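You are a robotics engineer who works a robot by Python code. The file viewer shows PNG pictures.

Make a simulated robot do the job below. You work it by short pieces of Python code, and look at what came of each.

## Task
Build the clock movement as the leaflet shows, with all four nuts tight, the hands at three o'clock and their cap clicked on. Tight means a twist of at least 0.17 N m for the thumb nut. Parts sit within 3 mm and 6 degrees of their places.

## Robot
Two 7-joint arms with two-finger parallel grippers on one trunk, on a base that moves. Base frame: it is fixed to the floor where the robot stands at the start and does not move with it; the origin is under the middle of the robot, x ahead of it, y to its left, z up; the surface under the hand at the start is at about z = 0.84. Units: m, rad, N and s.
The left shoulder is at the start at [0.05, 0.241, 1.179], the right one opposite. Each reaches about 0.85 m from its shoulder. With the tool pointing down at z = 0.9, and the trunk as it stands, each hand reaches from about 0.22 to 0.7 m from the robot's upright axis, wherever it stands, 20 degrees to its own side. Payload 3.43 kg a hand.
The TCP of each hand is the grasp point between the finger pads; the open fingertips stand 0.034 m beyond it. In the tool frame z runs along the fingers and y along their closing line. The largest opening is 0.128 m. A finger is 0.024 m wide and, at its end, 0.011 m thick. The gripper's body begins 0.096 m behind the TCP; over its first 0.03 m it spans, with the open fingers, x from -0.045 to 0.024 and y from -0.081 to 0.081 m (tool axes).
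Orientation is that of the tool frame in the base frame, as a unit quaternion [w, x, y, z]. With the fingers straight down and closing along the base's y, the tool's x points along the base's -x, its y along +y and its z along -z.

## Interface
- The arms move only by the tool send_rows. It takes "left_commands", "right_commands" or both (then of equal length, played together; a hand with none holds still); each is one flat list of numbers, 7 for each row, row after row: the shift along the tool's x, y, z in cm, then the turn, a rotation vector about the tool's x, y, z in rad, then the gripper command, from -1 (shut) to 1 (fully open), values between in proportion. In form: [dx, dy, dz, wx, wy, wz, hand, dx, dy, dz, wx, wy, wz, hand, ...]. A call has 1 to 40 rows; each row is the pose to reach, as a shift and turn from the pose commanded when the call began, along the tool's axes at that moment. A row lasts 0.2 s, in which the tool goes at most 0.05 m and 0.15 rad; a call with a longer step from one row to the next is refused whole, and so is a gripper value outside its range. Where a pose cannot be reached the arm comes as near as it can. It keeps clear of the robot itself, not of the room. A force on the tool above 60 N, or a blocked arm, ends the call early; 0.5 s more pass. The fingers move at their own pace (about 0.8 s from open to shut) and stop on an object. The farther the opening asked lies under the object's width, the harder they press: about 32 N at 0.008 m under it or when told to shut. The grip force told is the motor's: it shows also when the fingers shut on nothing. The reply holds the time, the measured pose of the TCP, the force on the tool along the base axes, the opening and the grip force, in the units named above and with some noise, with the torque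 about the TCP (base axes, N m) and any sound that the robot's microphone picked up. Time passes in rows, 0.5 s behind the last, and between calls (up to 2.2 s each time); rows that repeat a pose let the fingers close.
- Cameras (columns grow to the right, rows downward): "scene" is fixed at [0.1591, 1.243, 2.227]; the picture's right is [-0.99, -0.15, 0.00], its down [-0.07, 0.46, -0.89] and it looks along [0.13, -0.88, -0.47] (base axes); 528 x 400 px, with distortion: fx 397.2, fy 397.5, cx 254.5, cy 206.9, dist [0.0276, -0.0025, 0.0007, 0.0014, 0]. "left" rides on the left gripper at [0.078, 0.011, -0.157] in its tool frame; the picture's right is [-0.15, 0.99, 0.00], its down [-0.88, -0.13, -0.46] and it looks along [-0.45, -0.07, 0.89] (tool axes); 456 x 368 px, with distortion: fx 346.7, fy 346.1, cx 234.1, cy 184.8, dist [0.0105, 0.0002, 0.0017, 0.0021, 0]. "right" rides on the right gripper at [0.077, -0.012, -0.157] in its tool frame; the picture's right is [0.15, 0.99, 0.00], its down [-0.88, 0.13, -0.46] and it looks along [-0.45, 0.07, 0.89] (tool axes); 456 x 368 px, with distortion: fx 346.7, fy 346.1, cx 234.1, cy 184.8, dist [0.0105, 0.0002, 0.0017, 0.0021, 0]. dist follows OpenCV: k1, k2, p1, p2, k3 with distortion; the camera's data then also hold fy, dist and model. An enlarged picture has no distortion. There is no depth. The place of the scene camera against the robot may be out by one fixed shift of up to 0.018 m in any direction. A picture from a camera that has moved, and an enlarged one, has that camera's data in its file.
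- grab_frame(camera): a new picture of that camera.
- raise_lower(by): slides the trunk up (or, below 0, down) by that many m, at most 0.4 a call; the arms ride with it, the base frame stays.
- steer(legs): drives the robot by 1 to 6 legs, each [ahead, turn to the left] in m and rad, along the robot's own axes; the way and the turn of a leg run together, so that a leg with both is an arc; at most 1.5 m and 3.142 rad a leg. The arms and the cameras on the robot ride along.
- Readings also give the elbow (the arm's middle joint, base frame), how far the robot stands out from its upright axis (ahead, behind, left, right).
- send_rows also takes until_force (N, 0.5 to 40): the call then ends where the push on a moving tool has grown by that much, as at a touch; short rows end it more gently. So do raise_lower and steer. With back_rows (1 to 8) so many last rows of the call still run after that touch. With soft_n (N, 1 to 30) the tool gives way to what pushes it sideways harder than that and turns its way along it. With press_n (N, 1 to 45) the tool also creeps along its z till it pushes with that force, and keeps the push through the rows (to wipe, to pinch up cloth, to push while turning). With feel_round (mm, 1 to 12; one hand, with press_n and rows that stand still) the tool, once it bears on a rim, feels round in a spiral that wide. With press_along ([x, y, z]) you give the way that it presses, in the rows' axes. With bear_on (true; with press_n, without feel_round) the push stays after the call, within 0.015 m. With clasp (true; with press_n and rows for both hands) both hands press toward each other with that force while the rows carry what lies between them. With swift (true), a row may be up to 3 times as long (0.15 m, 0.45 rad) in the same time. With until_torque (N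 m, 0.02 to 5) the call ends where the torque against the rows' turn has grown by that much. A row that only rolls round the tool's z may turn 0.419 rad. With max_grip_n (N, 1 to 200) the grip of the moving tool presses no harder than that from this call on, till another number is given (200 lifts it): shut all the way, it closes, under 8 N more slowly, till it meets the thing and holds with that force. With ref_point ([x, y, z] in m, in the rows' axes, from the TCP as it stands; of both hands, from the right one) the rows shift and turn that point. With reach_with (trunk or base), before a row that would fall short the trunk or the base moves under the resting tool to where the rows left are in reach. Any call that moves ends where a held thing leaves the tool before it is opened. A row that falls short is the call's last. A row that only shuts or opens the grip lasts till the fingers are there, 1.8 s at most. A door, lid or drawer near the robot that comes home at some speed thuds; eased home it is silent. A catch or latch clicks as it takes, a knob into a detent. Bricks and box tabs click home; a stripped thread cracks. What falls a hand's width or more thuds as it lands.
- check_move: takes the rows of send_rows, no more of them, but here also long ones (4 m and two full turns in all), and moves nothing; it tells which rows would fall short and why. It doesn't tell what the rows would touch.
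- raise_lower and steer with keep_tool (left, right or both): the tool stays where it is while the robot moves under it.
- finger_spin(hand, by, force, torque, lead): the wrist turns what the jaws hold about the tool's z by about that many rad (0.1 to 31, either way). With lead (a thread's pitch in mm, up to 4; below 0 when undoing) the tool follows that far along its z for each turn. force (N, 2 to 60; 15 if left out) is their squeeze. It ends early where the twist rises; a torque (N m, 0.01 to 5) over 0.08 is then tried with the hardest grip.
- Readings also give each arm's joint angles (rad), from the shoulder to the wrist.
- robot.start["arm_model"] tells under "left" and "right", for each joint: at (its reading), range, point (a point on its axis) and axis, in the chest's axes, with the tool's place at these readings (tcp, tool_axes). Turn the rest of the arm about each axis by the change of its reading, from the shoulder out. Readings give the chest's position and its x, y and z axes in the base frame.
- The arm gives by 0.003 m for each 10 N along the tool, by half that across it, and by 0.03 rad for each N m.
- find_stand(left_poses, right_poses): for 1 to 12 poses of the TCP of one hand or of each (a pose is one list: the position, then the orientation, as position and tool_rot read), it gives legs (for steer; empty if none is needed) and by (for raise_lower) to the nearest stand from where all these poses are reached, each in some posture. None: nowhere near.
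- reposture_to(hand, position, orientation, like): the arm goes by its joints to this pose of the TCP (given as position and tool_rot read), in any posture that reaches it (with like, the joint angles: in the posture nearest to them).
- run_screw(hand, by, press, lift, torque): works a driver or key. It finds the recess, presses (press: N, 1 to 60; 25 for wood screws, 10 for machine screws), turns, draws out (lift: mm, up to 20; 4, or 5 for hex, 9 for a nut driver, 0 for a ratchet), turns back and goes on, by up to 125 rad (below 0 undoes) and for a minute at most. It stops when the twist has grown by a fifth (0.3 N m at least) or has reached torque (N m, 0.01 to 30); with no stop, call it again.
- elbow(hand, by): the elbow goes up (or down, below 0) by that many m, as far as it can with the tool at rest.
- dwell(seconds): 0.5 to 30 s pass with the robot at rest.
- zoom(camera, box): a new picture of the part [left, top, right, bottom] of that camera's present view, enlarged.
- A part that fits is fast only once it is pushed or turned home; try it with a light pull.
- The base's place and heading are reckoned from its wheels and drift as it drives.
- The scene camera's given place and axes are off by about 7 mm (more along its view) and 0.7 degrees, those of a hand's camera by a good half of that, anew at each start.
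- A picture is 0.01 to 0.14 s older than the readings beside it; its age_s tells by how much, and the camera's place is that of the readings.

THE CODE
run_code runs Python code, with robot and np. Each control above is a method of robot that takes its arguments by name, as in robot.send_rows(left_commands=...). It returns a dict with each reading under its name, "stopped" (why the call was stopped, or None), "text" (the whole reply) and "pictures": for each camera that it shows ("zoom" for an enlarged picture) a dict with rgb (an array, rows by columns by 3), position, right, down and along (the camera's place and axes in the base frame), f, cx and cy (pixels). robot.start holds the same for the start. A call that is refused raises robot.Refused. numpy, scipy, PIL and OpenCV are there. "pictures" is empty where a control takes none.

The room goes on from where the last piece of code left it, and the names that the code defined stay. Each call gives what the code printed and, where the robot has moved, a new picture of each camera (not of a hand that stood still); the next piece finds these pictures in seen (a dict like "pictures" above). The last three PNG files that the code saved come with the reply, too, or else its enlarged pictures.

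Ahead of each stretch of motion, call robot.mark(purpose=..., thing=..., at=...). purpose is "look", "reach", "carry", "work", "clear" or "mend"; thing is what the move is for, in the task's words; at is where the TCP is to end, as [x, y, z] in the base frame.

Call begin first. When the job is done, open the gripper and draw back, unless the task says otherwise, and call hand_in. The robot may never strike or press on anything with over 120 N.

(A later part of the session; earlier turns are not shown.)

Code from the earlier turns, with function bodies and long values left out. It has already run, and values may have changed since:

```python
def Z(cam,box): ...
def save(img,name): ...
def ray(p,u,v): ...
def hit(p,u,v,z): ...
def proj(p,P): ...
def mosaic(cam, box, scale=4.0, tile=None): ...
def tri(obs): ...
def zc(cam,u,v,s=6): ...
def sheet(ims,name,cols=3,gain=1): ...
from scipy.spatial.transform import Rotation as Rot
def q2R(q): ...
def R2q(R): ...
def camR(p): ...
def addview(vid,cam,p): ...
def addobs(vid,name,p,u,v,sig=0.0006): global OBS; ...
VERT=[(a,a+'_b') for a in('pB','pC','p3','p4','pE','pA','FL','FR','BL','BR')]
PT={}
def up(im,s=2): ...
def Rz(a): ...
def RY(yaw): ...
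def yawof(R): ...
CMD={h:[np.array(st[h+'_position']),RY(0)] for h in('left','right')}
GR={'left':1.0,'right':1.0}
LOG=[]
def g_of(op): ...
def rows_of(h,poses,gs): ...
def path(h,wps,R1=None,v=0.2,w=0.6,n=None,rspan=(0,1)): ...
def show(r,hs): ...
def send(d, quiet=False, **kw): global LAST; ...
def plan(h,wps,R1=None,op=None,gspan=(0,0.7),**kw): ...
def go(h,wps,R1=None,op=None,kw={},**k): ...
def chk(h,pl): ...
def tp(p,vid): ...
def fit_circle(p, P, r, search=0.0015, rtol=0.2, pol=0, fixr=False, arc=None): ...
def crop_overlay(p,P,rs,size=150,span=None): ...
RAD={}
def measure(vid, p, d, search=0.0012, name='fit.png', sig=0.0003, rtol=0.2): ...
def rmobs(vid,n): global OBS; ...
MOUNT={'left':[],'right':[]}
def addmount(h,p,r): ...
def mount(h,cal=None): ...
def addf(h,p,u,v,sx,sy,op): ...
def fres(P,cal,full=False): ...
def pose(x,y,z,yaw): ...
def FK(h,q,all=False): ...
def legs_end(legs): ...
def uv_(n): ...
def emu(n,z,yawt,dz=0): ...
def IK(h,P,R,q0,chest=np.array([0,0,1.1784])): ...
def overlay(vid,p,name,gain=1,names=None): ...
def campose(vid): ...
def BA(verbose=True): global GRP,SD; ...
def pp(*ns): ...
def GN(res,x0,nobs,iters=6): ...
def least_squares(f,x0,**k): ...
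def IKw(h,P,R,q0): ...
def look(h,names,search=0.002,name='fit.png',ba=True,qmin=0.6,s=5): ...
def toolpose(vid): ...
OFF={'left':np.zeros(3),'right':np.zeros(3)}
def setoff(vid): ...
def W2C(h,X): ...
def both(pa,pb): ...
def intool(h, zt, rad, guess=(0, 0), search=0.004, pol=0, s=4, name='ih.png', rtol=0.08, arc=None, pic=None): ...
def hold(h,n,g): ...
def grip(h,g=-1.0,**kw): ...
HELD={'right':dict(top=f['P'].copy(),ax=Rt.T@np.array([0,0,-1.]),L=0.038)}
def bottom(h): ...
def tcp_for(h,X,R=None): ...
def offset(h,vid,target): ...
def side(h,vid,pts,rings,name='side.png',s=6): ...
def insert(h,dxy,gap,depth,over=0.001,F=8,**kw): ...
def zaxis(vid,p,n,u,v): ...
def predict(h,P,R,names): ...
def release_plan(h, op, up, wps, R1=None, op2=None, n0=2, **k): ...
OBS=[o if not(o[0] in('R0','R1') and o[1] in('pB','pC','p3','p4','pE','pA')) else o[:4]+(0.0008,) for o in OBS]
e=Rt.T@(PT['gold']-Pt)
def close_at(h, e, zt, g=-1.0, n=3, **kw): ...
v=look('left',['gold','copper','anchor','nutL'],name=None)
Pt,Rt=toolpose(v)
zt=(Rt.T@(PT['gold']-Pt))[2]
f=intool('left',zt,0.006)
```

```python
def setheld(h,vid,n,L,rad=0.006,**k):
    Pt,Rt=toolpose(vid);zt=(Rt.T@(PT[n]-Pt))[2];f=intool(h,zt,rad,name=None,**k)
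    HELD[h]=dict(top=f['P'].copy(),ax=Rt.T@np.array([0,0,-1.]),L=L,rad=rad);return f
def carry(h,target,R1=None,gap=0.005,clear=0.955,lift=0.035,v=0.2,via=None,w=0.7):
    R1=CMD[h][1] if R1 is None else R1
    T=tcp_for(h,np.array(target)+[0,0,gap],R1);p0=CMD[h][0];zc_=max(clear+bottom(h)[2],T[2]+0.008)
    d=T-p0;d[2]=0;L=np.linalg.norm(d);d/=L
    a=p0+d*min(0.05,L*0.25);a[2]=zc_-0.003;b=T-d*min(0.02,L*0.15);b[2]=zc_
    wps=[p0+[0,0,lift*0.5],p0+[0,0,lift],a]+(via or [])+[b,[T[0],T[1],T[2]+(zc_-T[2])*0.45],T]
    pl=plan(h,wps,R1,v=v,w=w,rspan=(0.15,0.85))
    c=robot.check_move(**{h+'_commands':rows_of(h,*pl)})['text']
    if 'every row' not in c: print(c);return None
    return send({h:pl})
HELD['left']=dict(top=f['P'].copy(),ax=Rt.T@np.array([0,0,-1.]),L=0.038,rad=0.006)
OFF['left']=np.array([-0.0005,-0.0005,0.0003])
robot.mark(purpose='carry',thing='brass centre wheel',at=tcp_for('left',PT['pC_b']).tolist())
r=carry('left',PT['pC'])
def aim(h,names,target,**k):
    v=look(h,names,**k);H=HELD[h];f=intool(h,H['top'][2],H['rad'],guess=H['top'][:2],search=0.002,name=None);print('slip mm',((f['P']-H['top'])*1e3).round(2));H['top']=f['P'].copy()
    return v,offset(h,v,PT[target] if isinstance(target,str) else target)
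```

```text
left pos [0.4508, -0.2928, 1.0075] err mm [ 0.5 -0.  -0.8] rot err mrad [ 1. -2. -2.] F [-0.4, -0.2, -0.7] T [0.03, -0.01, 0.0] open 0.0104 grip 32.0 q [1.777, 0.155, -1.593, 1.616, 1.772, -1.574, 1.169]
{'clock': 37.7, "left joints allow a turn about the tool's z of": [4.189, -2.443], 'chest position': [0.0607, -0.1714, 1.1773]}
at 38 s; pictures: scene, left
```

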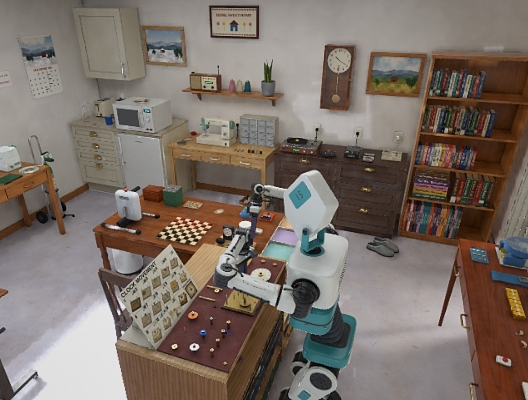

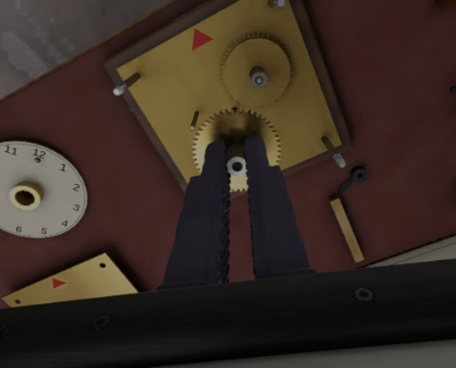

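```python
v,d=aim('left',['FR','BL','p3','pB','barS','hour','tpFL'],'pC')
vr=look('right',['FR','BR','BL','barS','hour','tpB','tpBR'],name=None)
d=offset('left',v,PT['pC'])
Pt,Rt=toolpose(v);b=Pt+Rt@bottom('left')
qs=side('right',vr,[b,PT['pC']],[(b,0.006),(b+[0,0,0.0167],0.025),(PT['pC'],0.001)])
```

```text
L16 {'FR': [-0.5, -0.2], 'BL': [-0.5, -0.2], 'p3': [-0.5, -0.2], 'pB': [-0.4, -0.2], 'barS': [-0.4, -0.0], 'hour': [-0.7, -0.2], 'tpFL': [-0.8, -0.3]}
cost 91.8 nobs 267 rms mm 0.258 grp [-4.7 -7.1 -0.3 -0.1 -0.3 -8. ]
left [-1.7 -3.3 -4.7 -9.8  3.7 -1.6] +- [0.2 0.4 0.8 0.9 0.8 0.9] mount [ 0.0822  0.0095 -0.1595]
right [ 2.8 -6.  -2.3  1.3  3.6 -3.5] +- [0.2 0.4 0.8 0.8 0.8 0.8] mount [ 0.0837 -0.0092 -0.1568]
big: []
VD [ 0.1  0.1 -0.1  0.2 -1.   0.4]
in tool mm [-0.35 -0.07 21.62] r 6.025 q 0.71
slip mm [-0.03 -0.03  0.  ]
target - part bottom mm [-0.53 -0.71 -4.98] tilt mrad [-0.1  0.4]
R17 {'FR': [1.8, 0.3], 'BR': [2.0, 0.5], 'BL': [2.2, 0.8], 'barS': [2.0, 0.5], 'hour': [2.4, 0.9], 'tpB': [2.1, 0.1], 'tpBR': [2.3, 0.0]}
cost 95.0 nobs 274 rms mm 0.255 grp [-4.6 -7.1 -0.3 -0.  -0.4 -7.9]
left [-1.7 -3.3 -4.8 -9.7  3.7 -1.6] +- [0.2 0.4 0.8 0.9 0.8 0.8] mount [ 0.0822  0.0096 -0.1596]
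right [ 2.9 -6.1 -2.4  1.7  3.6 -3.5] +- [0.2 0.4 0.8 0.8 0.8 0.8] mount [ 0.0837 -0.0092 -0.1568]
big: []
VD [-1.   0.1 -0.1 -0.3  1.6  0.1]
target - part bottom mm [-0.55 -0.69 -4.91] tilt mrad [-0.2  0.4]
at 38 s; pictures: fit.png, side.png
```

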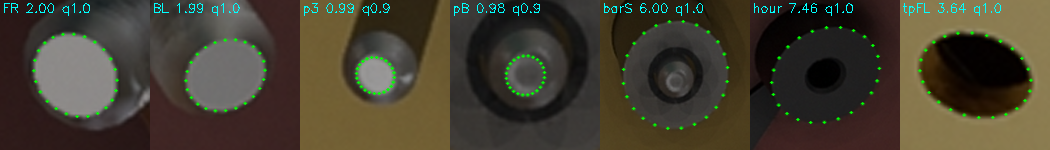

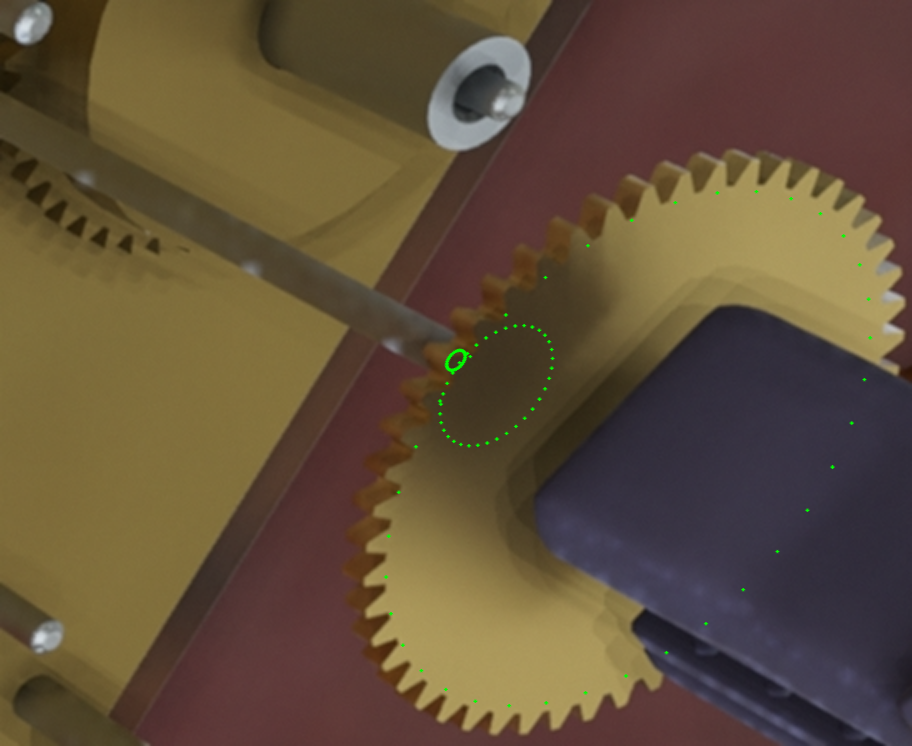

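```python
r=insert('left',d[:2],-d[2],PT['pC'][2]-PT['pC_b'][2])
v,d=aim('left',['FR','BL','p3','pB','barS','hour','tpFL'],'pC_b')
```

```text
left pos [0.4493, -0.2938, 0.9232] err mm [-0.4 -0.3  0.7] rot err mrad [ 1. -2. -5.] F [0.5, 0.3, 0.7] T [-0.02, 0.02, 0.0] open 0.0104 grip 31.6 q [1.642, 0.147, -1.719, 1.637, 1.63, -1.431, 1.19]
{'clock': 42.8, "left joints allow a turn about the tool's z of": [4.189, -1.745], 'chest position': [0.0606, -0.1728, 1.1818]}
went down mm 84.3 of 84.8
L18 {'FR': [-0.4, 0.6], 'BL': [-0.2, 0.8], 'p3': [-0.3, 0.7], 'pB': [-0.3, 0.7], 'barS': [-0.3, 0.8], 'hour': [-0.1, 0.9]}
cost 96.2 nobs 280 rms mm 0.252 grp [-4.6 -7.1 -0.3  0.  -0.4 -7.9]
left [-1.8 -3.2 -4.7 -9.7  3.5 -1.5] +- [0.2 0.4 0.8 0.9 0.8 0.8] mount [ 0.0821  0.0096 -0.1596]
right [ 2.9 -6.1 -2.4  1.7  3.6 -3.4] +- [0.2 0.3 0.8 0.8 0.8 0.8] mount [ 0.0837 -0.0092 -0.1568]
big: []
VD [ 0.4 -0.5 -0.2 -0.6  0.1 -0.3]
in tool mm [-0.36 -0.09 21.62] r 6.014 q 0.6
slip mm [-0.01 -0.02  0.  ]
target - part bottom mm [0.03 0.47 0.42] tilt mrad [0.2 0.3]
at 43 s; pictures: scene, left, fit.png
```

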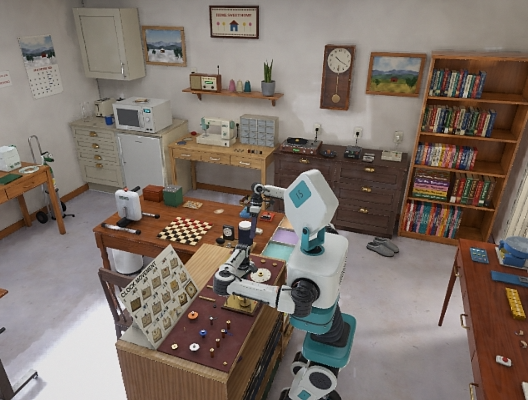

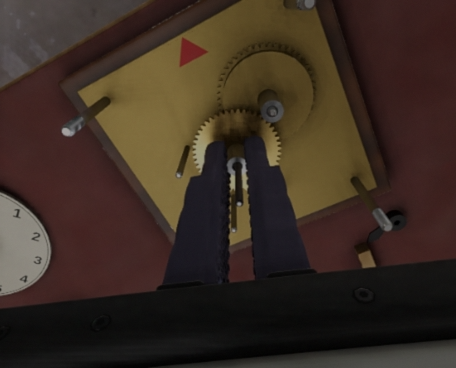

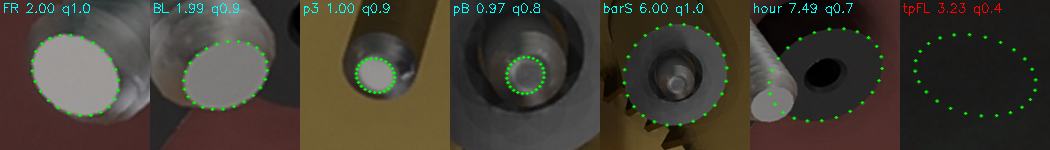

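```python
def to_next(h,n,yaw,zt,thing,prev,op=0.028,relop=0.02,clear=0.958,v=0.22,R1=None,extra=None,dxy=(0,0,0)):
    p0=CMD[h][0];R1=RY(yaw) if R1 is None else R1;G=W2C(h,PT[n]+[0,0,zt])+dxy;zc_=clear+0.034;upz=max(zc_-p0[2]-0.008,0.02)
    d=G-p0;d[2]=0;L=np.linalg.norm(d);d/=L
    a=p0+d*min(0.04,0.25*L);a[2]=max(zc_,p0[2]+upz)+0.008;b=G-d*min(0.025,0.2*L);b[2]=max(G[2]+0.06,a[2]-0.03 if L>0.2 else a[2])
    pl=release_plan(h,relop,upz,[a,b,G+[0,0,0.035],G],R1,op2=op,v=v,w=0.8,rspan=(0.2,0.8))
    c=robot.check_move(**{h+'_commands':rows_of(h,*pl)})['text']
    if 'every row' not in c: print(c);return None
    robot.mark(purpose='reach',thing=thing,at=G.tolist())
    return send({h:pl})
def straddle(h,n,others,**k):
    v=look(h,[n]+others,**k);setoff(v);Pt,Rt=toolpose(v);e=Rt.T@(PT[n]-Pt);print('part in tool mm',(e*1e3).round(2),'seen' if any(o[0]==v and o[1]==n for o in OBS) else 'NOT SEEN');return v,e
OFF['left']=np.array([-0.0006,-0.0005,0.0004])
r=to_next('left','copper',-30,0.021,'copper wheel','brass centre wheel')
v,e=straddle('left','copper',['anchor','hour','nutL','blue'])
```

```text
left pos [0.6691, -0.146, 0.9049] err mm [ 0.4  0.1 -0.9] rot err mrad [-2.  1. -5.] F [-0.1, 0.4, -0.2] T [0.02, 0.0, 0.03] open 0.0285 grip 0.0 q [1.56, 0.401, -1.698, 1.1, 1.621, -1.447, 0.405]
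{'clock': 46.5, "left joints allow a turn about the tool's z of": [3.316, -2.618], 'chest position': [0.0601, -0.1727, 1.1823]}
L19 {'copper': [-0.1, -0.6], 'hour': [-0.1, -1.1]}
cost 97.6 nobs 282 rms mm 0.251 grp [-4.6 -7.1 -0.3 -0.  -0.4 -7.8]
left [-1.7 -3.3 -4.6 -9.7  3.5 -1.2] +- [0.2 0.4 0.8 0.9 0.8 0.8] mount [ 0.0821  0.0096 -0.1595]
right [ 2.9 -6.1 -2.3  1.7  3.5 -3.3] +- [0.2 0.3 0.8 0.8 0.8 0.8] mount [ 0.0837 -0.0092 -0.1568]
big: []
VD [ 0.2  0.3 -0.3  0.9 -0.3 -1.1]
part in tool mm [ 0.91 -0.33 20.03] seen
at 47 s; pictures: scene, left, fit.png
```

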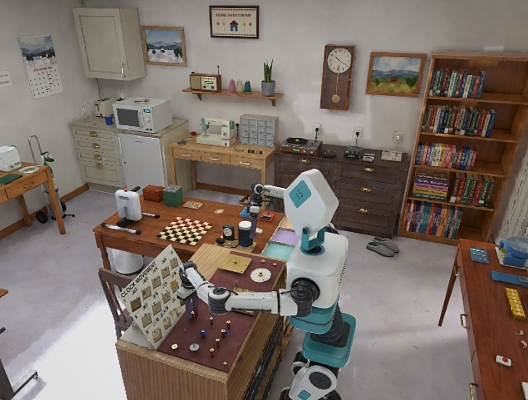

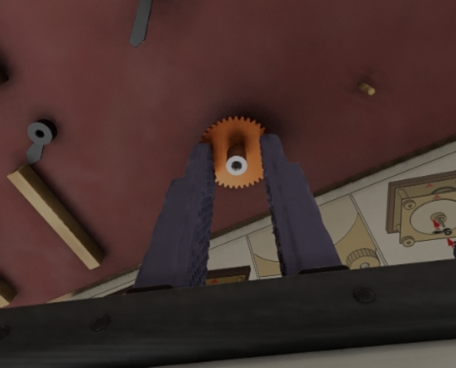

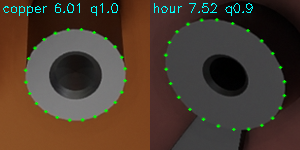

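```python
r=grip('left');f=setheld('left',v,'copper',0.038)
OFF['left']=np.array([-0.0006,-0.0003,0.0003])
robot.mark(purpose='carry',thing='copper wheel',at=tcp_for('left',PT['p3_b']).tolist())
r=carry('left',PT['p3'])
PT['goldS']=PT['pC_b']+[0,0,0.038];RAD['goldS']=(0.006,0)
v,d=aim('left',['FR','FL','BL','pC','pB','barS','pA','dial'],'p3')
```

```text
left pos [0.6692, -0.146, 0.9049] err mm [ 0.5  0.1 -0.9] rot err mrad [-2. -1. -5.] F [0.3, -0.7, -0.1] T [0.02, -0.02, 0.01] open 0.0104 grip 32.4 q [1.56, 0.401, -1.698, 1.101, 1.621, -1.445, 0.407]
{'clock': 47.5, "left joints allow a turn about the tool's z of": [3.316, -2.618], 'chest position': [0.0602, -0.1727, 1.1823]}
in tool mm [ 0.85 -0.06 20.03] r 5.988 q 0.64
left pos [0.4338, -0.3221, 0.9688] err mm [ 0.5  0.1 -0.7] rot err mrad [-1.  2. -2.] F [0.0, 0.3, 0.0] T [-0.02, 0.01, 0.0] open 0.0104 grip 32.1 q [1.719, 0.058, -1.646, 1.573, 1.721, -1.504, 1.213]
{'clock': 50.8, "left joints allow a turn about the tool's z of": [4.189, -1.745], 'chest position': [0.0611, -0.1727, 1.1776]}
L20 {'FR': [0.7, -0.3], 'BL': [0.2, -0.6], 'pC': [0.4, -0.5], 'pB': [0.5, -0.6], 'barS': [0.5, -0.6], 'pA': [0.3, -0.5]}
cost 99.1 nobs 288 rms mm 0.249 grp [-4.6 -7.1 -0.3 -0.  -0.4 -7.8]
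left [-1.6 -3.3 -4.6 -9.6  3.7 -1.3] +- [0.2 0.4 0.8 0.8 0.8 0.8] mount [ 0.0822  0.0095 -0.1596]
right [ 2.9 -6.1 -2.3  1.6  3.6 -3.4] +- [0.2 0.3 0.8 0.8 0.8 0.8] mount [ 0.0836 -0.0092 -0.1567]
big: []
VD [-0.6  0.4  0.6  0.3  0.2 -0.1]
in tool mm [ 0.83 -0.06 20.03] r 5.999 q 0.68
slip mm [-0.03  0.    0.  ]
target - part bottom mm [ 0.33 -0.12 -4.69] tilt mrad [-3.4  4. ]
at 51 s; pictures: scene, left, fit.png
```

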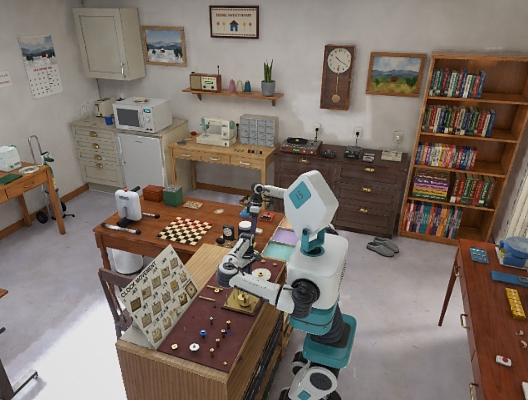

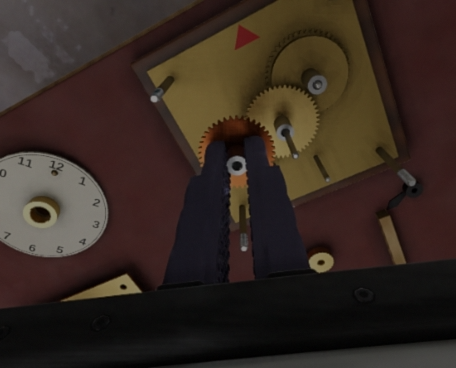

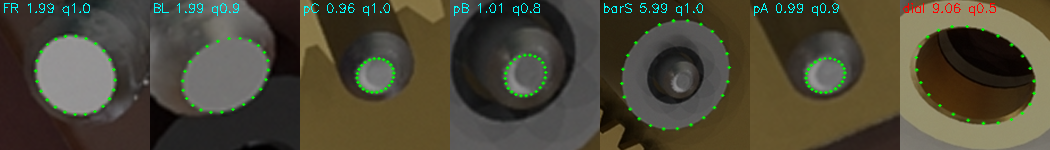

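```python
r=insert('left',d[:2],-d[2],0.0426)
v,d=aim('left',['FR','BL','pC','pB','barS','pA','goldS'],'p3_b')
pp('goldS','barS')
```

```text
left pos [0.4322, -0.3224, 0.9235] err mm [-1.5 -0.1  2.3] rot err mrad [-2.  1. -2.] F [-0.8, -0.2, 2.7] T [0.05, 0.02, -0.02] open 0.0104 grip 32.1 q [1.644, 0.052, -1.719, 1.576, 1.644, -1.426, 1.223]
{'clock': 54.6, "left joints allow a turn about the tool's z of": [4.189, -1.745], 'chest position': [0.0607, -0.1728, 1.1793]}
went down mm 45.3 of 47.3
L21 {'FR': [0.8, 0.7], 'BL': [1.7, 1.0], 'pC': [1.3, 0.8], 'barS': [1.2, 1.0], 'pA': [1.4, 0.8], 'goldS': [1.1, 0.5]}
cost 101.5 nobs 294 rms mm 0.247 grp [-4.5 -7.1 -0.3 -0.  -0.4 -7.9]
left [-1.8 -3.3 -4.5 -9.6  3.7 -1.4] +- [0.2 0.4 0.8 0.8 0.8 0.8] mount [ 0.0821  0.0095 -0.1594]
right [ 2.9 -6.1 -2.2  1.7  3.6 -3.5] +- [0.2 0.3 0.8 0.8 0.8 0.8] mount [ 0.0836 -0.0092 -0.1567]
big: []
VD [-0.6 -0.9 -0.7 -0.1  0.7  0.7]
in tool mm [ 0.84 -0.06 20.03] r 5.99 q 0.68
slip mm [ 0.01 -0.    0.  ]
target - part bottom mm [-0.18 -0.13 -0.46] tilt mrad [-1.4  1.8]
goldS [ 0.4498 -0.2936  0.9021] [124.9  32.2 270.8]
barS [ 0.4361 -0.2593  0.902 ] [0.3 0.2 0.8]
at 55 s; pictures: scene, left, fit.png
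```

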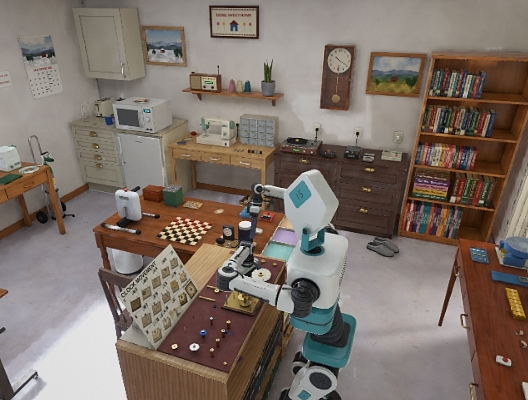

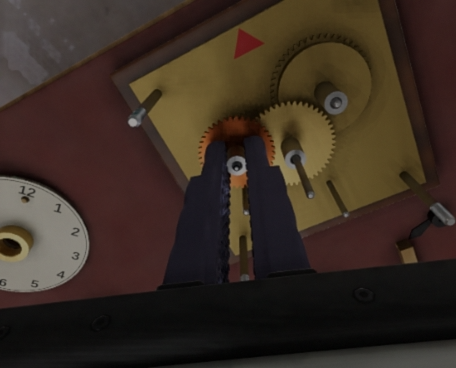

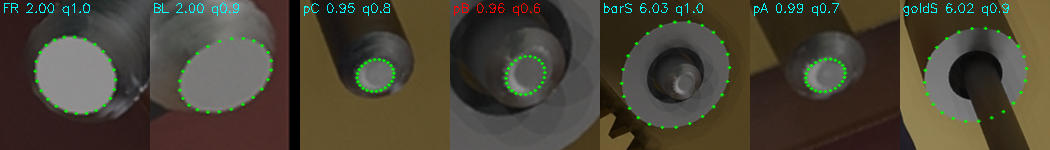

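```python
VERT.append(('goldS','pC_b'))
OFF['left']=np.array([-0.0003,-0.0005,0.0])
r=to_next('left','silver',-3,0.023,'silver wheel','copper wheel')
v,e=straddle('left','silver',['blue','nutL','sp4','sp3'])
```

```text
left pos [0.6061, 0.0469, 0.9077] err mm [-1.6  0.9 -0.4] rot err mrad [-4.  2. -2.] F [-0.1, 0.0, 0.5] T [-0.01, 0.0, 0.01] open 0.0277 grip 0.0 q [1.614, 1.03, -1.744, 1.649, 1.587, -1.435, 0.801]
{'clock': 59.0, "left joints allow a turn about the tool's z of": [3.665, -2.094], 'chest position': [0.0601, -0.1725, 1.1797]}
L22 {'silver': [-1.0, -0.6], 'blue': [-1.1, -0.5], 'nutL': [-1.0, -0.8]}
cost 104.3 nobs 297 rms mm 0.246 grp [-4.5 -7.2 -0.3 -0.  -0.4 -7.9]
left [-1.7 -3.3 -4.4 -9.5  3.8 -1.7] +- [0.2 0.4 0.8 0.8 0.7 0.7] mount [ 0.082   0.0095 -0.1593]
right [ 2.9 -6.1 -2.   1.8  3.6 -3.6] +- [0.2 0.3 0.8 0.8 0.8 0.8] mount [ 0.0835 -0.0092 -0.1565]
big: []
VD [ 0.8  0.4  0.2  0.2 -0.1  0.8]
part in tool mm [-0.12 -0.15 23.07] seen
at 59 s; pictures: scene, left, fit.png
```

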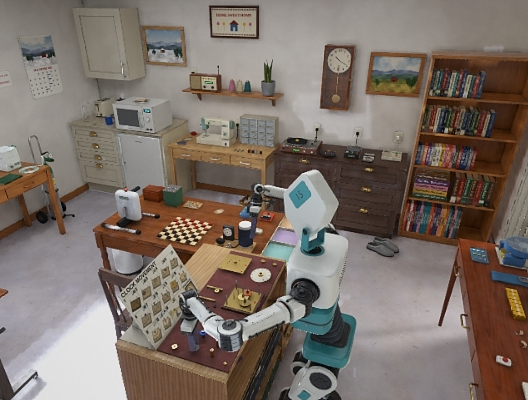

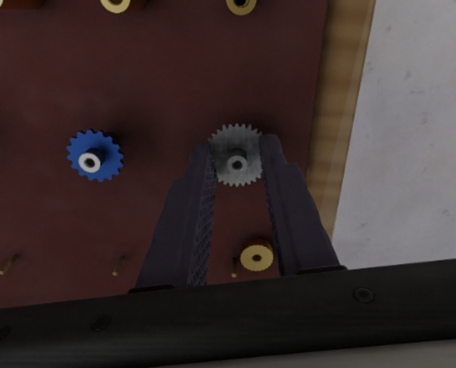

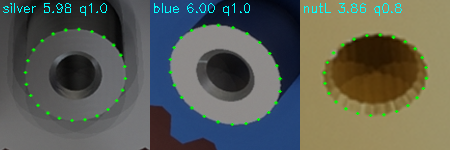

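```python
r=grip('left');f=setheld('left',v,'silver',0.038)
OFF['left']=np.array([-0.0006,-0.0003,0.0003])
robot.mark(purpose='carry',thing='silver wheel',at=tcp_for('left',PT['p4_b']).tolist())
r=carry('left',PT['p4'])
PT['copS']=PT['p3_b']+[0,0,0.038];RAD['copS']=(0.006,0)
v,d=aim('left',['FR','FL','BL','BR','pC','pB','barS','pA','goldS','copS','p3'],'p4')
```

```text
left pos [0.6061, 0.0468, 0.9076] err mm [-1.6  0.8 -0.5] rot err mrad [-4.  2. -2.] F [0.6, -0.1, 0.1] T [0.01, -0.03, 0.01] open 0.011 grip 32.1 q [1.614, 1.031, -1.744, 1.649, 1.587, -1.433, 0.801]
{'clock': 60.0, "left joints allow a turn about the tool's z of": [3.665, -2.094], 'chest position': [0.0601, -0.1725, 1.1797]}
in tool mm [-0.46 -0.23 23.07] r 6.007 q 0.68
left pos [0.4589, -0.3361, 0.9726] err mm [ 0.4 -1.1  0.1] rot err mrad [-4.  2. -2.] F [0.0, 0.0, -1.2] T [0.0, 0.03, 0.03] open 0.011 grip 31.7 q [1.731, 0.021, -1.672, 1.443, 1.745, -1.492, 1.593]
{'clock': 63.9, "left joints allow a turn about the tool's z of": [4.538, -1.396], 'chest position': [0.0606, -0.1724, 1.1801]}
L23 {'FR': [0.2, 0.2], 'FL': [0.1, -0.1], 'BL': [-0.3, 0.1], 'pC': [-0.1, 0.2], 'pB': [-0.1, 0.2], 'barS': [-0.0, 0.0], 'pA': [-0.1, 0.3], 'goldS': [-0.1, 0.2], 'copS': [0.3, 0.2], 'p3': [0.1, 0.2]}
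cost 108.8 nobs 307 rms mm 0.242 grp [-4.5 -7.2 -0.3 -0.  -0.4 -7.8]
left [-1.7 -3.3 -4.4 -9.5  3.7 -1.7] +- [0.2 0.4 0.8 0.8 0.7 0.7] mount [ 0.082   0.0095 -0.1594]
right [ 2.9 -6.1 -2.   1.8  3.7 -3.7] +- [0.2 0.3 0.8 0.8 0.7 0.8] mount [ 0.0835 -0.0092 -0.1565]
big: []
VD [-0.2 -0.1  0.6 -0.1  0.1 -0.7]
in tool mm [-0.48 -0.22 23.07] r 6.017 q 0.65
slip mm [-0.03  0.01  0.  ]
target - part bottom mm [ 0.16  0.33 -5.62] tilt mrad [-1.  -0.4]
at 64 s; pictures: scene, left, fit.png
```

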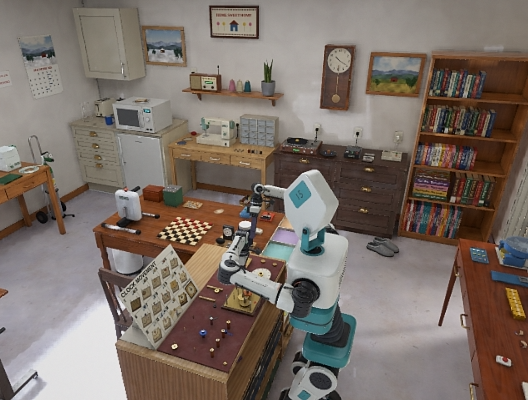

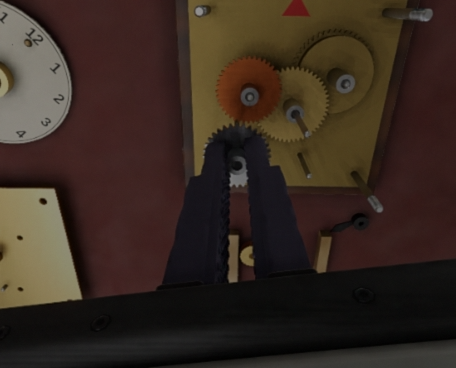

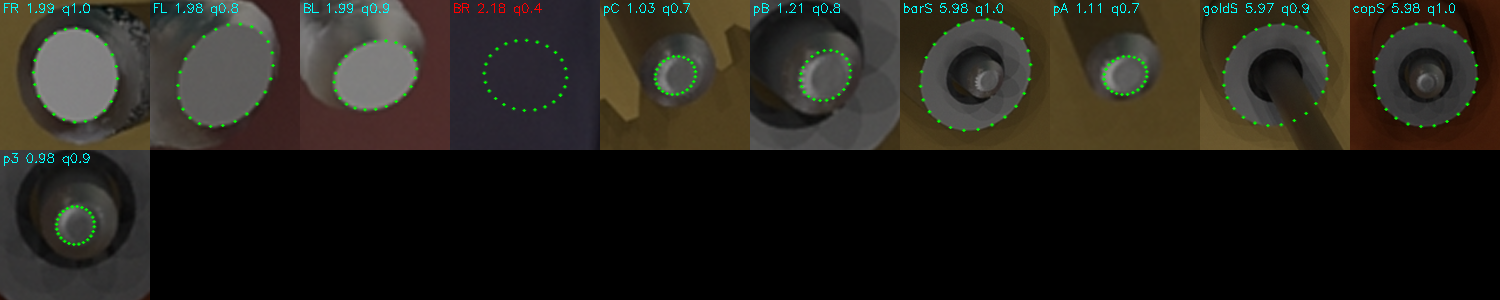

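```python
r=insert('left',d[:2],-d[2],0.0426)
v,d=aim('left',['FR','BL','pC','barS','pA','goldS','copS'],'p4_b')
```

```text
left pos [0.4589, -0.3345, 0.9249] err mm [0.2 0.2 1.7] rot err mrad [-4.  2. -2.] F [-0.1, 0.2, 0.5] T [0.0, 0.01, -0.01] open 0.011 grip 32.0 q [1.674, 0.014, -1.745, 1.449, 1.698, -1.408, 1.599]
{'clock': 67.6, "left joints allow a turn about the tool's z of": [4.538, -1.396], 'chest position': [0.0613, -0.172, 1.1769]}
went down mm 47.7 of 48.2
L24 {'FR': [-0.4, -0.6], 'BL': [-1.0, -1.3], 'barS': [-0.5, -1.0], 'pA': [-0.7, -0.9], 'goldS': [-0.6, -0.9], 'copS': [-0.6, -0.8]}
cost 112.4 nobs 313 rms mm 0.24 grp [-4.5 -7.2 -0.3 -0.1 -0.4 -7.9]
left [-1.7 -3.2 -4.4 -9.6  3.9 -1.6] +- [0.2 0.4 0.8 0.8 0.7 0.7] mount [ 0.082   0.0094 -0.1593]
right [ 2.9 -6.1 -2.   1.7  3.6 -3.5] +- [0.2 0.3 0.8 0.8 0.7 0.8] mount [ 0.0835 -0.0092 -0.1565]
big: []
VD [ 0.2  0.5  0.5  0.5 -0.6  1.2]
in tool mm [-0.48 -0.21 23.07] r 6.01 q 0.68
slip mm [-0.    0.01  0.  ]
target - part bottom mm [0.13 0.05 0.49] tilt mrad [-1.  -0.7]
at 68 s; pictures: scene, left, fit.png
```

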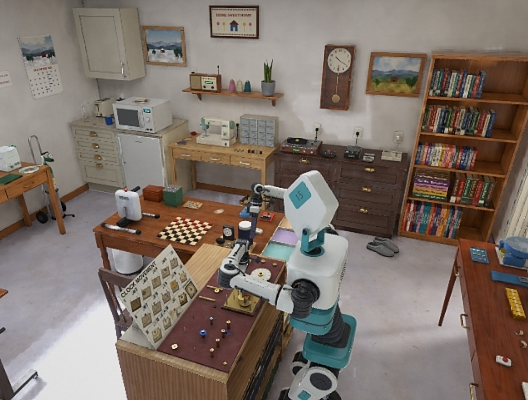

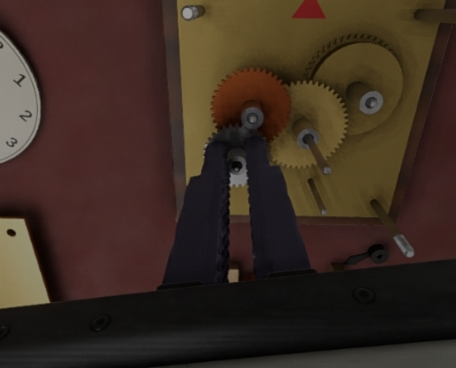

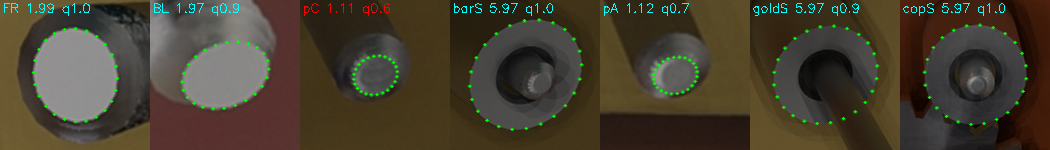

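```python
VERT.append(('copS','p3_b'))
OFF['left']=np.array([0.0,-0.0005,0.0])
r=to_next('left','blue',3,0.026,'blue escape wheel','silver wheel')
v,e=straddle('left','blue',['anchor','nutL','sp2','sp3','min'])
```

```text
left pos [0.5891, -0.036, 0.912] err mm [-0.4  1.1  1. ] rot err mrad [ 2.  2. -2.] F [0.1, -0.6, 1.0] T [-0.03, 0.03, 0.01] open 0.0276 grip 0.1 q [1.653, 0.855, -1.784, 1.7, 1.606, -1.415, 1.124]
{'clock': 71.5, "left joints allow a turn about the tool's z of": [4.014, -1.745], 'chest position': [0.0607, -0.1723, 1.178]}
L25 {'blue': [1.0, 0.8], 'anchor': [0.9, 0.8], 'sp3': [0.7, 0.8]}
cost 114.8 nobs 316 rms mm 0.239 grp [-4.5 -7.2 -0.3 -0.1 -0.4 -7.8]
left [-1.7 -3.2 -4.5 -9.5  3.8 -1.5] +- [0.2 0.4 0.8 0.8 0.7 0.7] mount [ 0.0821  0.0094 -0.1594]
right [ 2.9 -6.  -2.1  1.7  3.6 -3.4] +- [0.2 0.3 0.8 0.8 0.7 0.7] mount [ 0.0836 -0.0092 -0.1566]
big: []
VD [-0.6 -0.6 -0.2 -0.5  0.5 -0.7]
part in tool mm [-0.91 -0.93 26.07] seen
at 72 s; pictures: scene, left, fit.png
```

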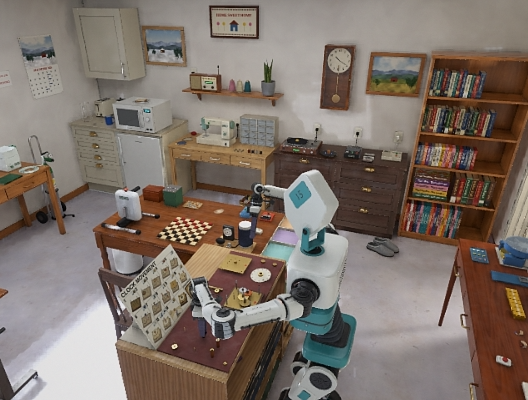

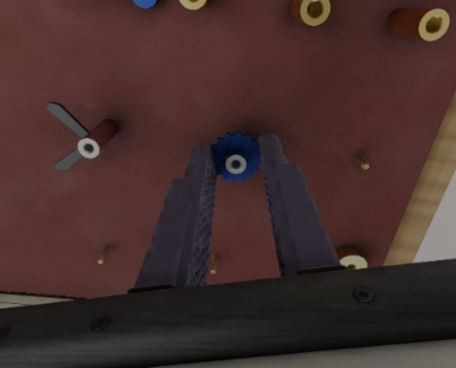

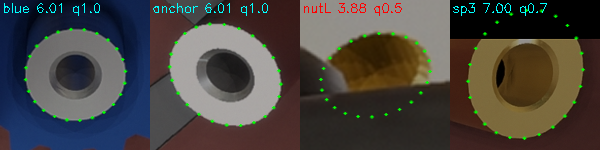

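```python
AZ=zc('left',82,137,4);AZv=v;save(np.clip(up(AZ['rgb'],2)*1.8,0,255).astype(np.uint8),'az.png')
r=close_at('left',[0,e[1],e[2]],e[2])
v=look('left',['blue','anchor'],name=None);f=setheld('left',v,'blue',0.038)
OFF['left']=np.array([-0.0006,-0.0003,0.0003])
robot.mark(purpose='carry',thing='blue escape wheel',at=tcp_for('left',PT['pE_b']).tolist())
r=carry('left',PT['pE'])
PT['silS']=PT['p4_b']+[0,0,0.038];RAD['silS']=(0.006,0)
v,d=aim('left',['FR','FL','BL','BR','pC','barS','pA','goldS','copS','silS'],'pE')
```

```text
left pos [0.5882, -0.0387, 0.9113] err mm [-1.4 -0.7  0.3] rot err mrad [ 4.  2. -2.] F [0.1, 1.3, 0.3] T [0.08, 0.02, 0.0] open 0.0104 grip 32.5 q [1.653, 0.848, -1.784, 1.696, 1.606, -1.417, 1.127]
{'clock': 73.0, "left joints allow a turn about the tool's z of": [4.014, -1.745], 'chest position': [0.0608, -0.1722, 1.178]}
L26 {'blue': [0.3, -0.7], 'anchor': [0.2, 0.1]}
cost 118.8 nobs 318 rms mm 0.238 grp [-4.5 -7.2 -0.3 -0.  -0.4 -7.9]
left [-1.6 -3.2 -4.6 -9.4  3.7 -1.4] +- [0.2 0.4 0.8 0.8 0.7 0.7] mount [ 0.0821  0.0095 -0.1594]
right [ 2.9 -6.  -2.1  1.8  3.5 -3.4] +- [0.2 0.3 0.8 0.8 0.7 0.7] mount [ 0.0835 -0.0092 -0.1566]
big: []
VD [-0.7  0.6  1.2 -0.4  0.2  1. ]
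in tool mm [-1.25 -0.18 27.3 ] r 6.036 q 0.67
left pos [0.4795, -0.3199, 0.9767] err mm [-0.9  0.7  0.1] rot err mrad [ 2.  2. -2.] F [0.0, 0.1, -0.5] T [-0.01, 0.0, 0.02] open 0.0103 grip 32.2 q [1.752, 0.065, -1.691, 1.428, 1.766, -1.492, 1.635]
{'clock': 76.3, "left joints allow a turn about the tool's z of": [4.538, -1.396], 'chest position': [0.062, -0.1719, 1.1798]}
L27 {'BL': [-0.1, 0.9], 'BR': [-0.3, 0.3], 'pC': [-0.5, 0.7], 'barS': [-0.6, 0.8], 'pA': [-0.2, 0.8], 'goldS': [-0.6, 0.7], 'copS': [-0.5, 0.5], 'silS': [-0.8, 0.6]}
cost 121.6 nobs 326 rms mm 0.235 grp [-4.5 -7.1 -0.3 -0.  -0.4 -7.9]
left [-1.6 -3.2 -4.5 -9.4  3.6 -1.4] +- [0.2 0.4 0.8 0.7 0.7 0.7] mount [ 0.0821  0.0095 -0.1594]
right [ 2.9 -6.  -2.1  1.9  3.5 -3.3] +- [0.2 0.3 0.8 0.8 0.7 0.7] mount [ 0.0835 -0.0092 -0.1566]
big: []
VD [ 0.7 -0.4 -1.  -0.4 -0.  -0.2]
in tool mm [-1.28 -0.17 27.3 ] r 6.044 q 0.68
slip mm [-0.03  0.01  0.  ]
target - part bottom mm [ 0.   -0.04 -5.25] tilt mrad [-0.7 -1. ]
at 76 s; pictures: scene, left, az.png, fit.png
```

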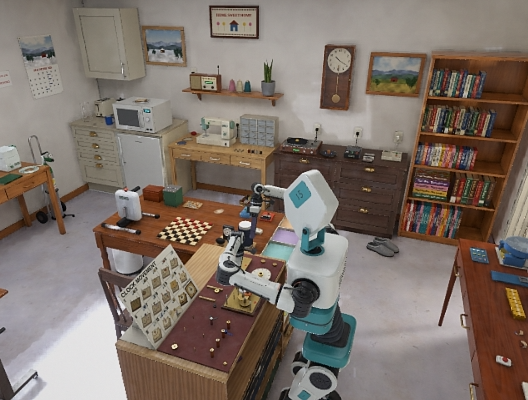

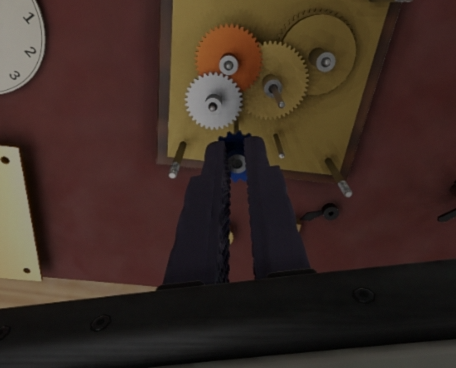

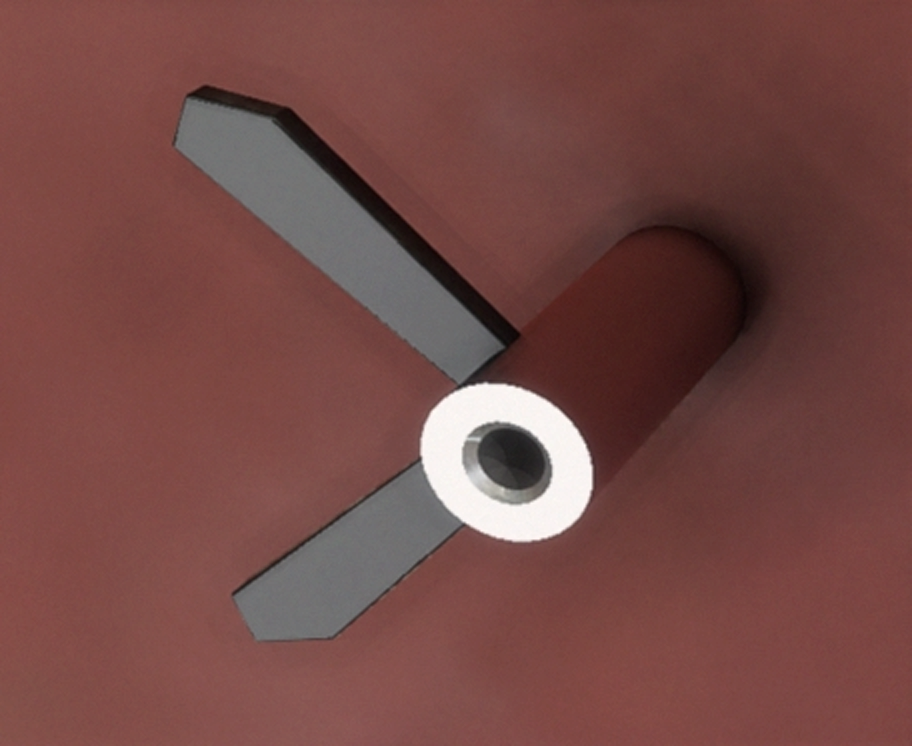

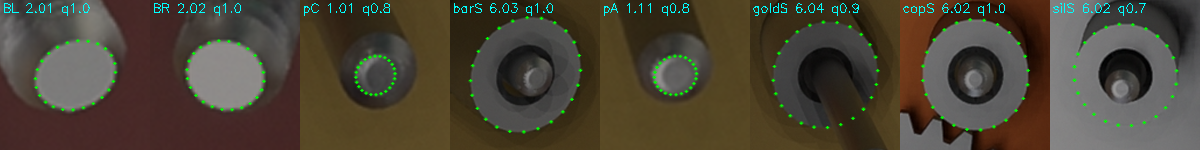

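```python
rmobs('L26','blue')
f=intool('left',0.026,0.006,name=None);HELD['left']['top']=f['P'].copy()
vr=look('right',['FR','BR','BL','barS','copS','hour','tpB','tpBR'],name=None)
d=offset('left',v,PT['pE']);Pt,Rt=toolpose(v);b=Pt+Rt@bottom('left')
qs=side('right',vr,[b,PT['pE']],[(b,0.006),(b+[0,0,0.0277],0.0145),(PT['pE'],0.001)])
```

```text
in tool mm [-0.69 -0.1  26.  ] r 6.0 q 0.68
R28 {'FR': [1.5, 0.0], 'BR': [1.7, 0.1], 'BL': [0.0, -2.4], 'barS': [1.6, 0.2], 'copS': [1.6, -0.3], 'hour': [1.9, 0.5], 'tpB': [1.7, -0.1], 'tpBR': [1.8, -0.1]}
cost 124.5 nobs 333 rms mm 0.245 grp [-4.4 -7.1 -0.3 -0.  -0.4 -7.8]
left [-1.7 -3.3 -4.5 -9.5  3.8 -1.4] +- [0.2 0.3 0.8 0.7 0.7 0.7] mount [ 0.0821  0.0095 -0.1594]
right [ 3.  -6.1 -2.2  2.   3.6 -3.3] +- [0.2 0.3 0.8 0.7 0.7 0.7] mount [ 0.0836 -0.0092 -0.1566]
big: [('R28', 'BL', [1.3, 1.5])]
VD [-0.9  0.2 -0.1 -0.2  1.2  0.1]
target - part bottom mm [ 0.56 -0.1  -6.51] tilt mrad [-0.6 -1. ]
at 76 s; pictures: side.png
```

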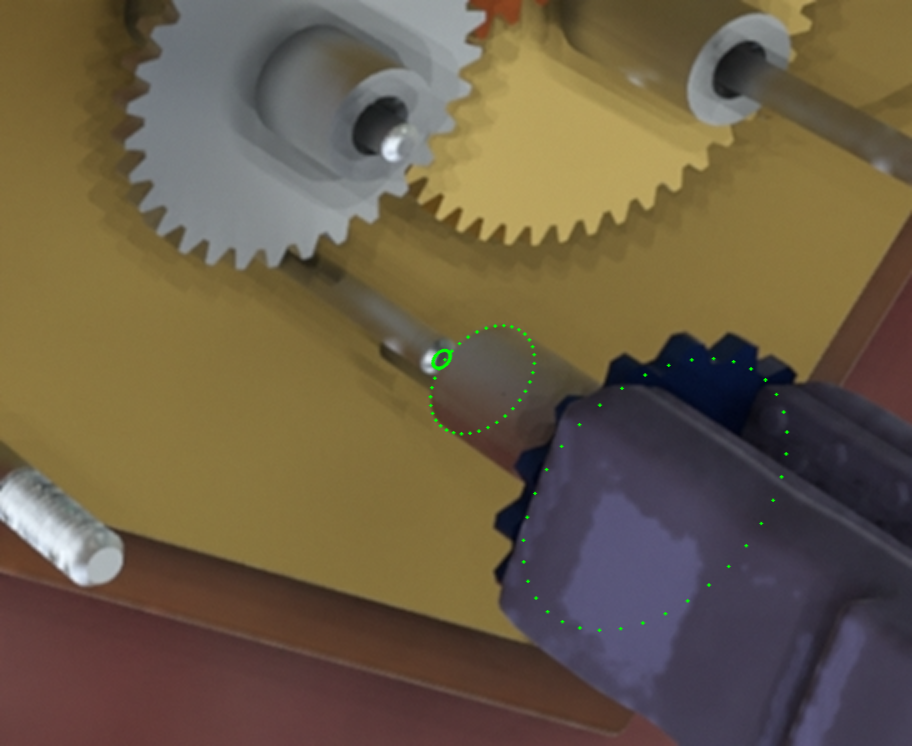

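```python
rmobs('R28','BL')
r=insert('left',d[:2],-d[2],0.0426)
v,d=aim('left',['BR','BL','pC','barS','pA','goldS','copS'],'pE_b')
```

```text
left pos [0.4811, -0.3204, 0.9287] err mm [0.2 0.3 2.2] rot err mrad [ 2.  2. -2.] F [0.3, 0.2, 1.8] T [0.03, -0.02, 0.01] open 0.0103 grip 31.5 q [1.688, 0.056, -1.761, 1.429, 1.714, -1.408, 1.639]
{'clock': 80.0, "left joints allow a turn about the tool's z of": [4.538, -1.396], 'chest position': [0.0606, -0.1724, 1.176]}
went down mm 48.0 of 49.1
L29 {'BR': [-1.3, 0.2], 'BL': [-1.5, 0.2], 'pC': [-1.5, 0.1], 'barS': [-1.5, 0.1], 'pA': [-1.4, 0.2], 'goldS': [-1.4, 0.1], 'copS': [-1.4, 0.1]}
cost 123.9 nobs 339 rms mm 0.231 grp [-4.4 -7.1 -0.3 -0.  -0.4 -7.8]
left [-1.6 -3.1 -4.5 -9.3  3.7 -1.2] +- [0.2 0.3 0.8 0.7 0.7 0.7] mount [ 0.0821  0.0094 -0.1594]
right [ 3.  -6.1 -2.2  2.   3.6 -3.2] +- [0.2 0.3 0.8 0.7 0.7 0.7] mount [ 0.0836 -0.0092 -0.1566]
big: []
VD [ 1.3 -0.1  0.   0.   0.3 -1.2]
in tool mm [-0.68 -0.14 26.  ] r 6.001 q 0.64
slip mm [ 0.01 -0.04  0.  ]
target - part bottom mm [-0.21  0.18 -0.15] tilt mrad [-0.2 -0.5]
at 80 s; pictures: scene, left, fit.png
```

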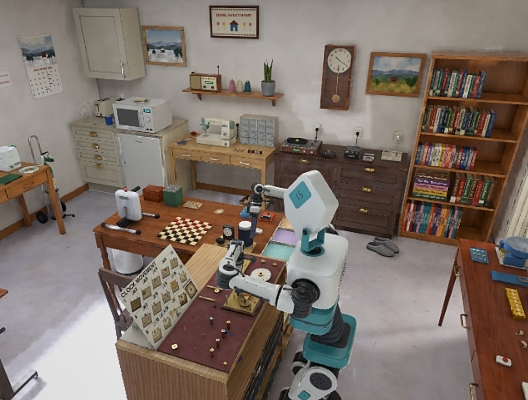

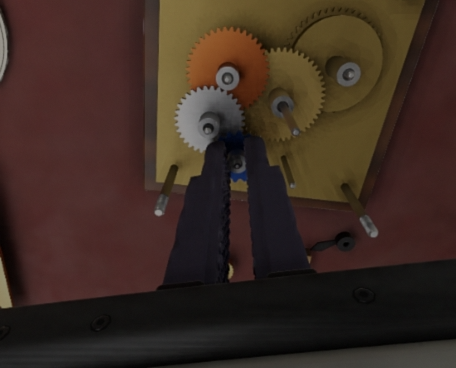

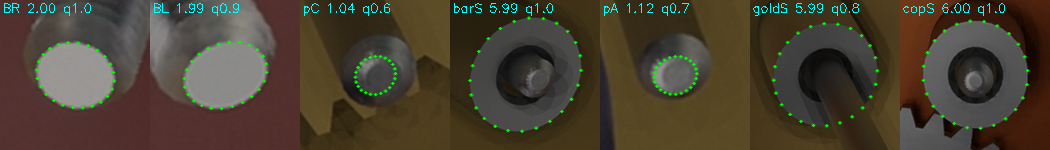

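```python
q=tp(AZ,AZv);A0=PT['anchor']
for dz in(0.005,0.006,0.007,0.008,0.009):
    P=hit(q,np.array([173,187,272,458,506,231,256,333])/2-.25,np.array([146,96,114,384,346,596,641,637])/2-.25,A0[2]-dz)-A0
    print(dz,(np.hypot(P[:,0],P[:,1])*1e3).round(1),np.degrees(np.arctan2(P[:,1],P[:,0])).round(1))
dE=PT['pE']-PT['pA'];print('to escape',np.degrees(np.arctan2(dE[1],dE[0])),np.linalg.norm(dE))
RL=mosaic('right',[330,230,456,325],6);save(RL['rgb'][::-1,::-1],'rl.png')
```

```text
0.005 [29.9 31.4 27.3  6.2  7.  27.9 29.  24.1] [-141.3 -148.2 -155.9 -137.5  179.1  -68.4  -61.   -53.7]
0.006 [30.1 31.5 27.3  6.3  6.7 28.7 29.7 24.8] [-140.2 -147.1 -154.7 -132.2 -176.9  -68.1  -60.8  -53.7]
0.007 [30.3 31.6 27.3  6.4  6.5 29.4 30.4 25.6] [-139.2 -146.1 -153.5 -127.2 -172.7  -67.9  -60.7  -53.7]
0.008 [30.5 31.8 27.4  6.7  6.2 30.1 31.2 26.3] [-138.1 -145.  -152.3 -122.5 -168.1  -67.6  -60.6  -53.7]
0.009 [30.7 31.9 27.5  6.9  6.1 30.8 31.9 27. ] [-137.  -144.  -151.2 -118.1 -163.2  -67.3  -60.4  -53.7]
to escape -116.7238474049933 0.03515207089649127
at 80 s; pictures: rl.png
```

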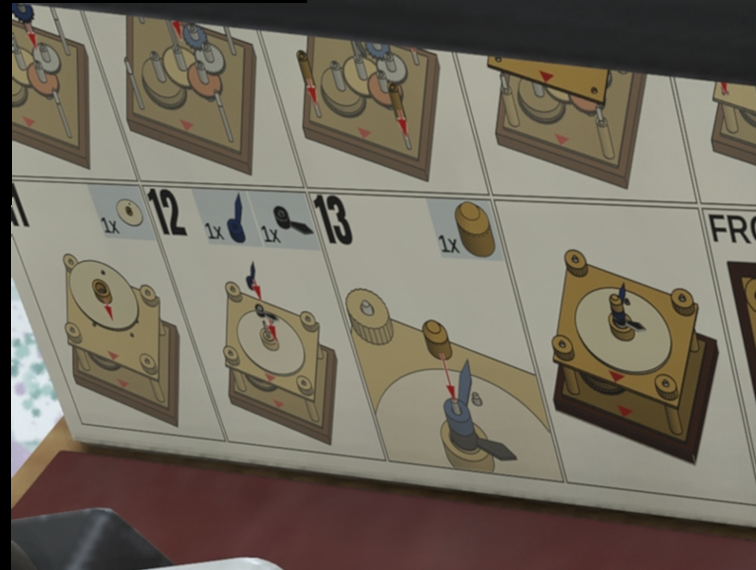

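```python
VERT.append(('silS','p4_b'))
OFF['left']=np.array([-0.0002,-0.0006,0.0])
r=to_next('left','anchor',0,0.027,'anchor','blue escape wheel',v=0.2)
v,e=straddle('left','anchor',['hour','sp1','sp2','min'])
```

```text
left pos [0.5719, -0.1192, 0.9112] err mm [ 0.1  0.6 -0.9] rot err mrad [-2.  2. -2.] F [-0.4, 0.0, 0.3] T [-0.05, -0.02, 0.0] open 0.0283 grip 0.0 q [1.655, 0.642, -1.787, 1.662, 1.627, -1.398, 1.243]
{'clock': 83.7, "left joints allow a turn about the tool's z of": [4.189, -1.745], 'chest position': [0.0612, -0.173, 1.1804]}
L30 {'anchor': [0.1, 0.8], 'hour': [0.4, 1.2], 'sp2': [0.2, 0.5], 'min': [0.4, 0.6]}
cost 126.0 nobs 343 rms mm 0.23 grp [-4.4 -7.1 -0.3  0.  -0.5 -7.7]
left [-1.6 -3.1 -4.5 -9.2  3.6 -1.2] +- [0.2 0.3 0.7 0.7 0.7 0.7] mount [ 0.0821  0.0095 -0.1595]
right [ 3.  -6.1 -2.3  2.   3.5 -3.2] +- [0.2 0.3 0.8 0.7 0.7 0.7] mount [ 0.0836 -0.0092 -0.1567]
big: []
VD [-0.3 -0.5  0.6 -0.5  0.4 -1.3]
part in tool mm [-0.24 -0.53 26.88] seen
at 84 s; pictures: scene, left, fit.png
```

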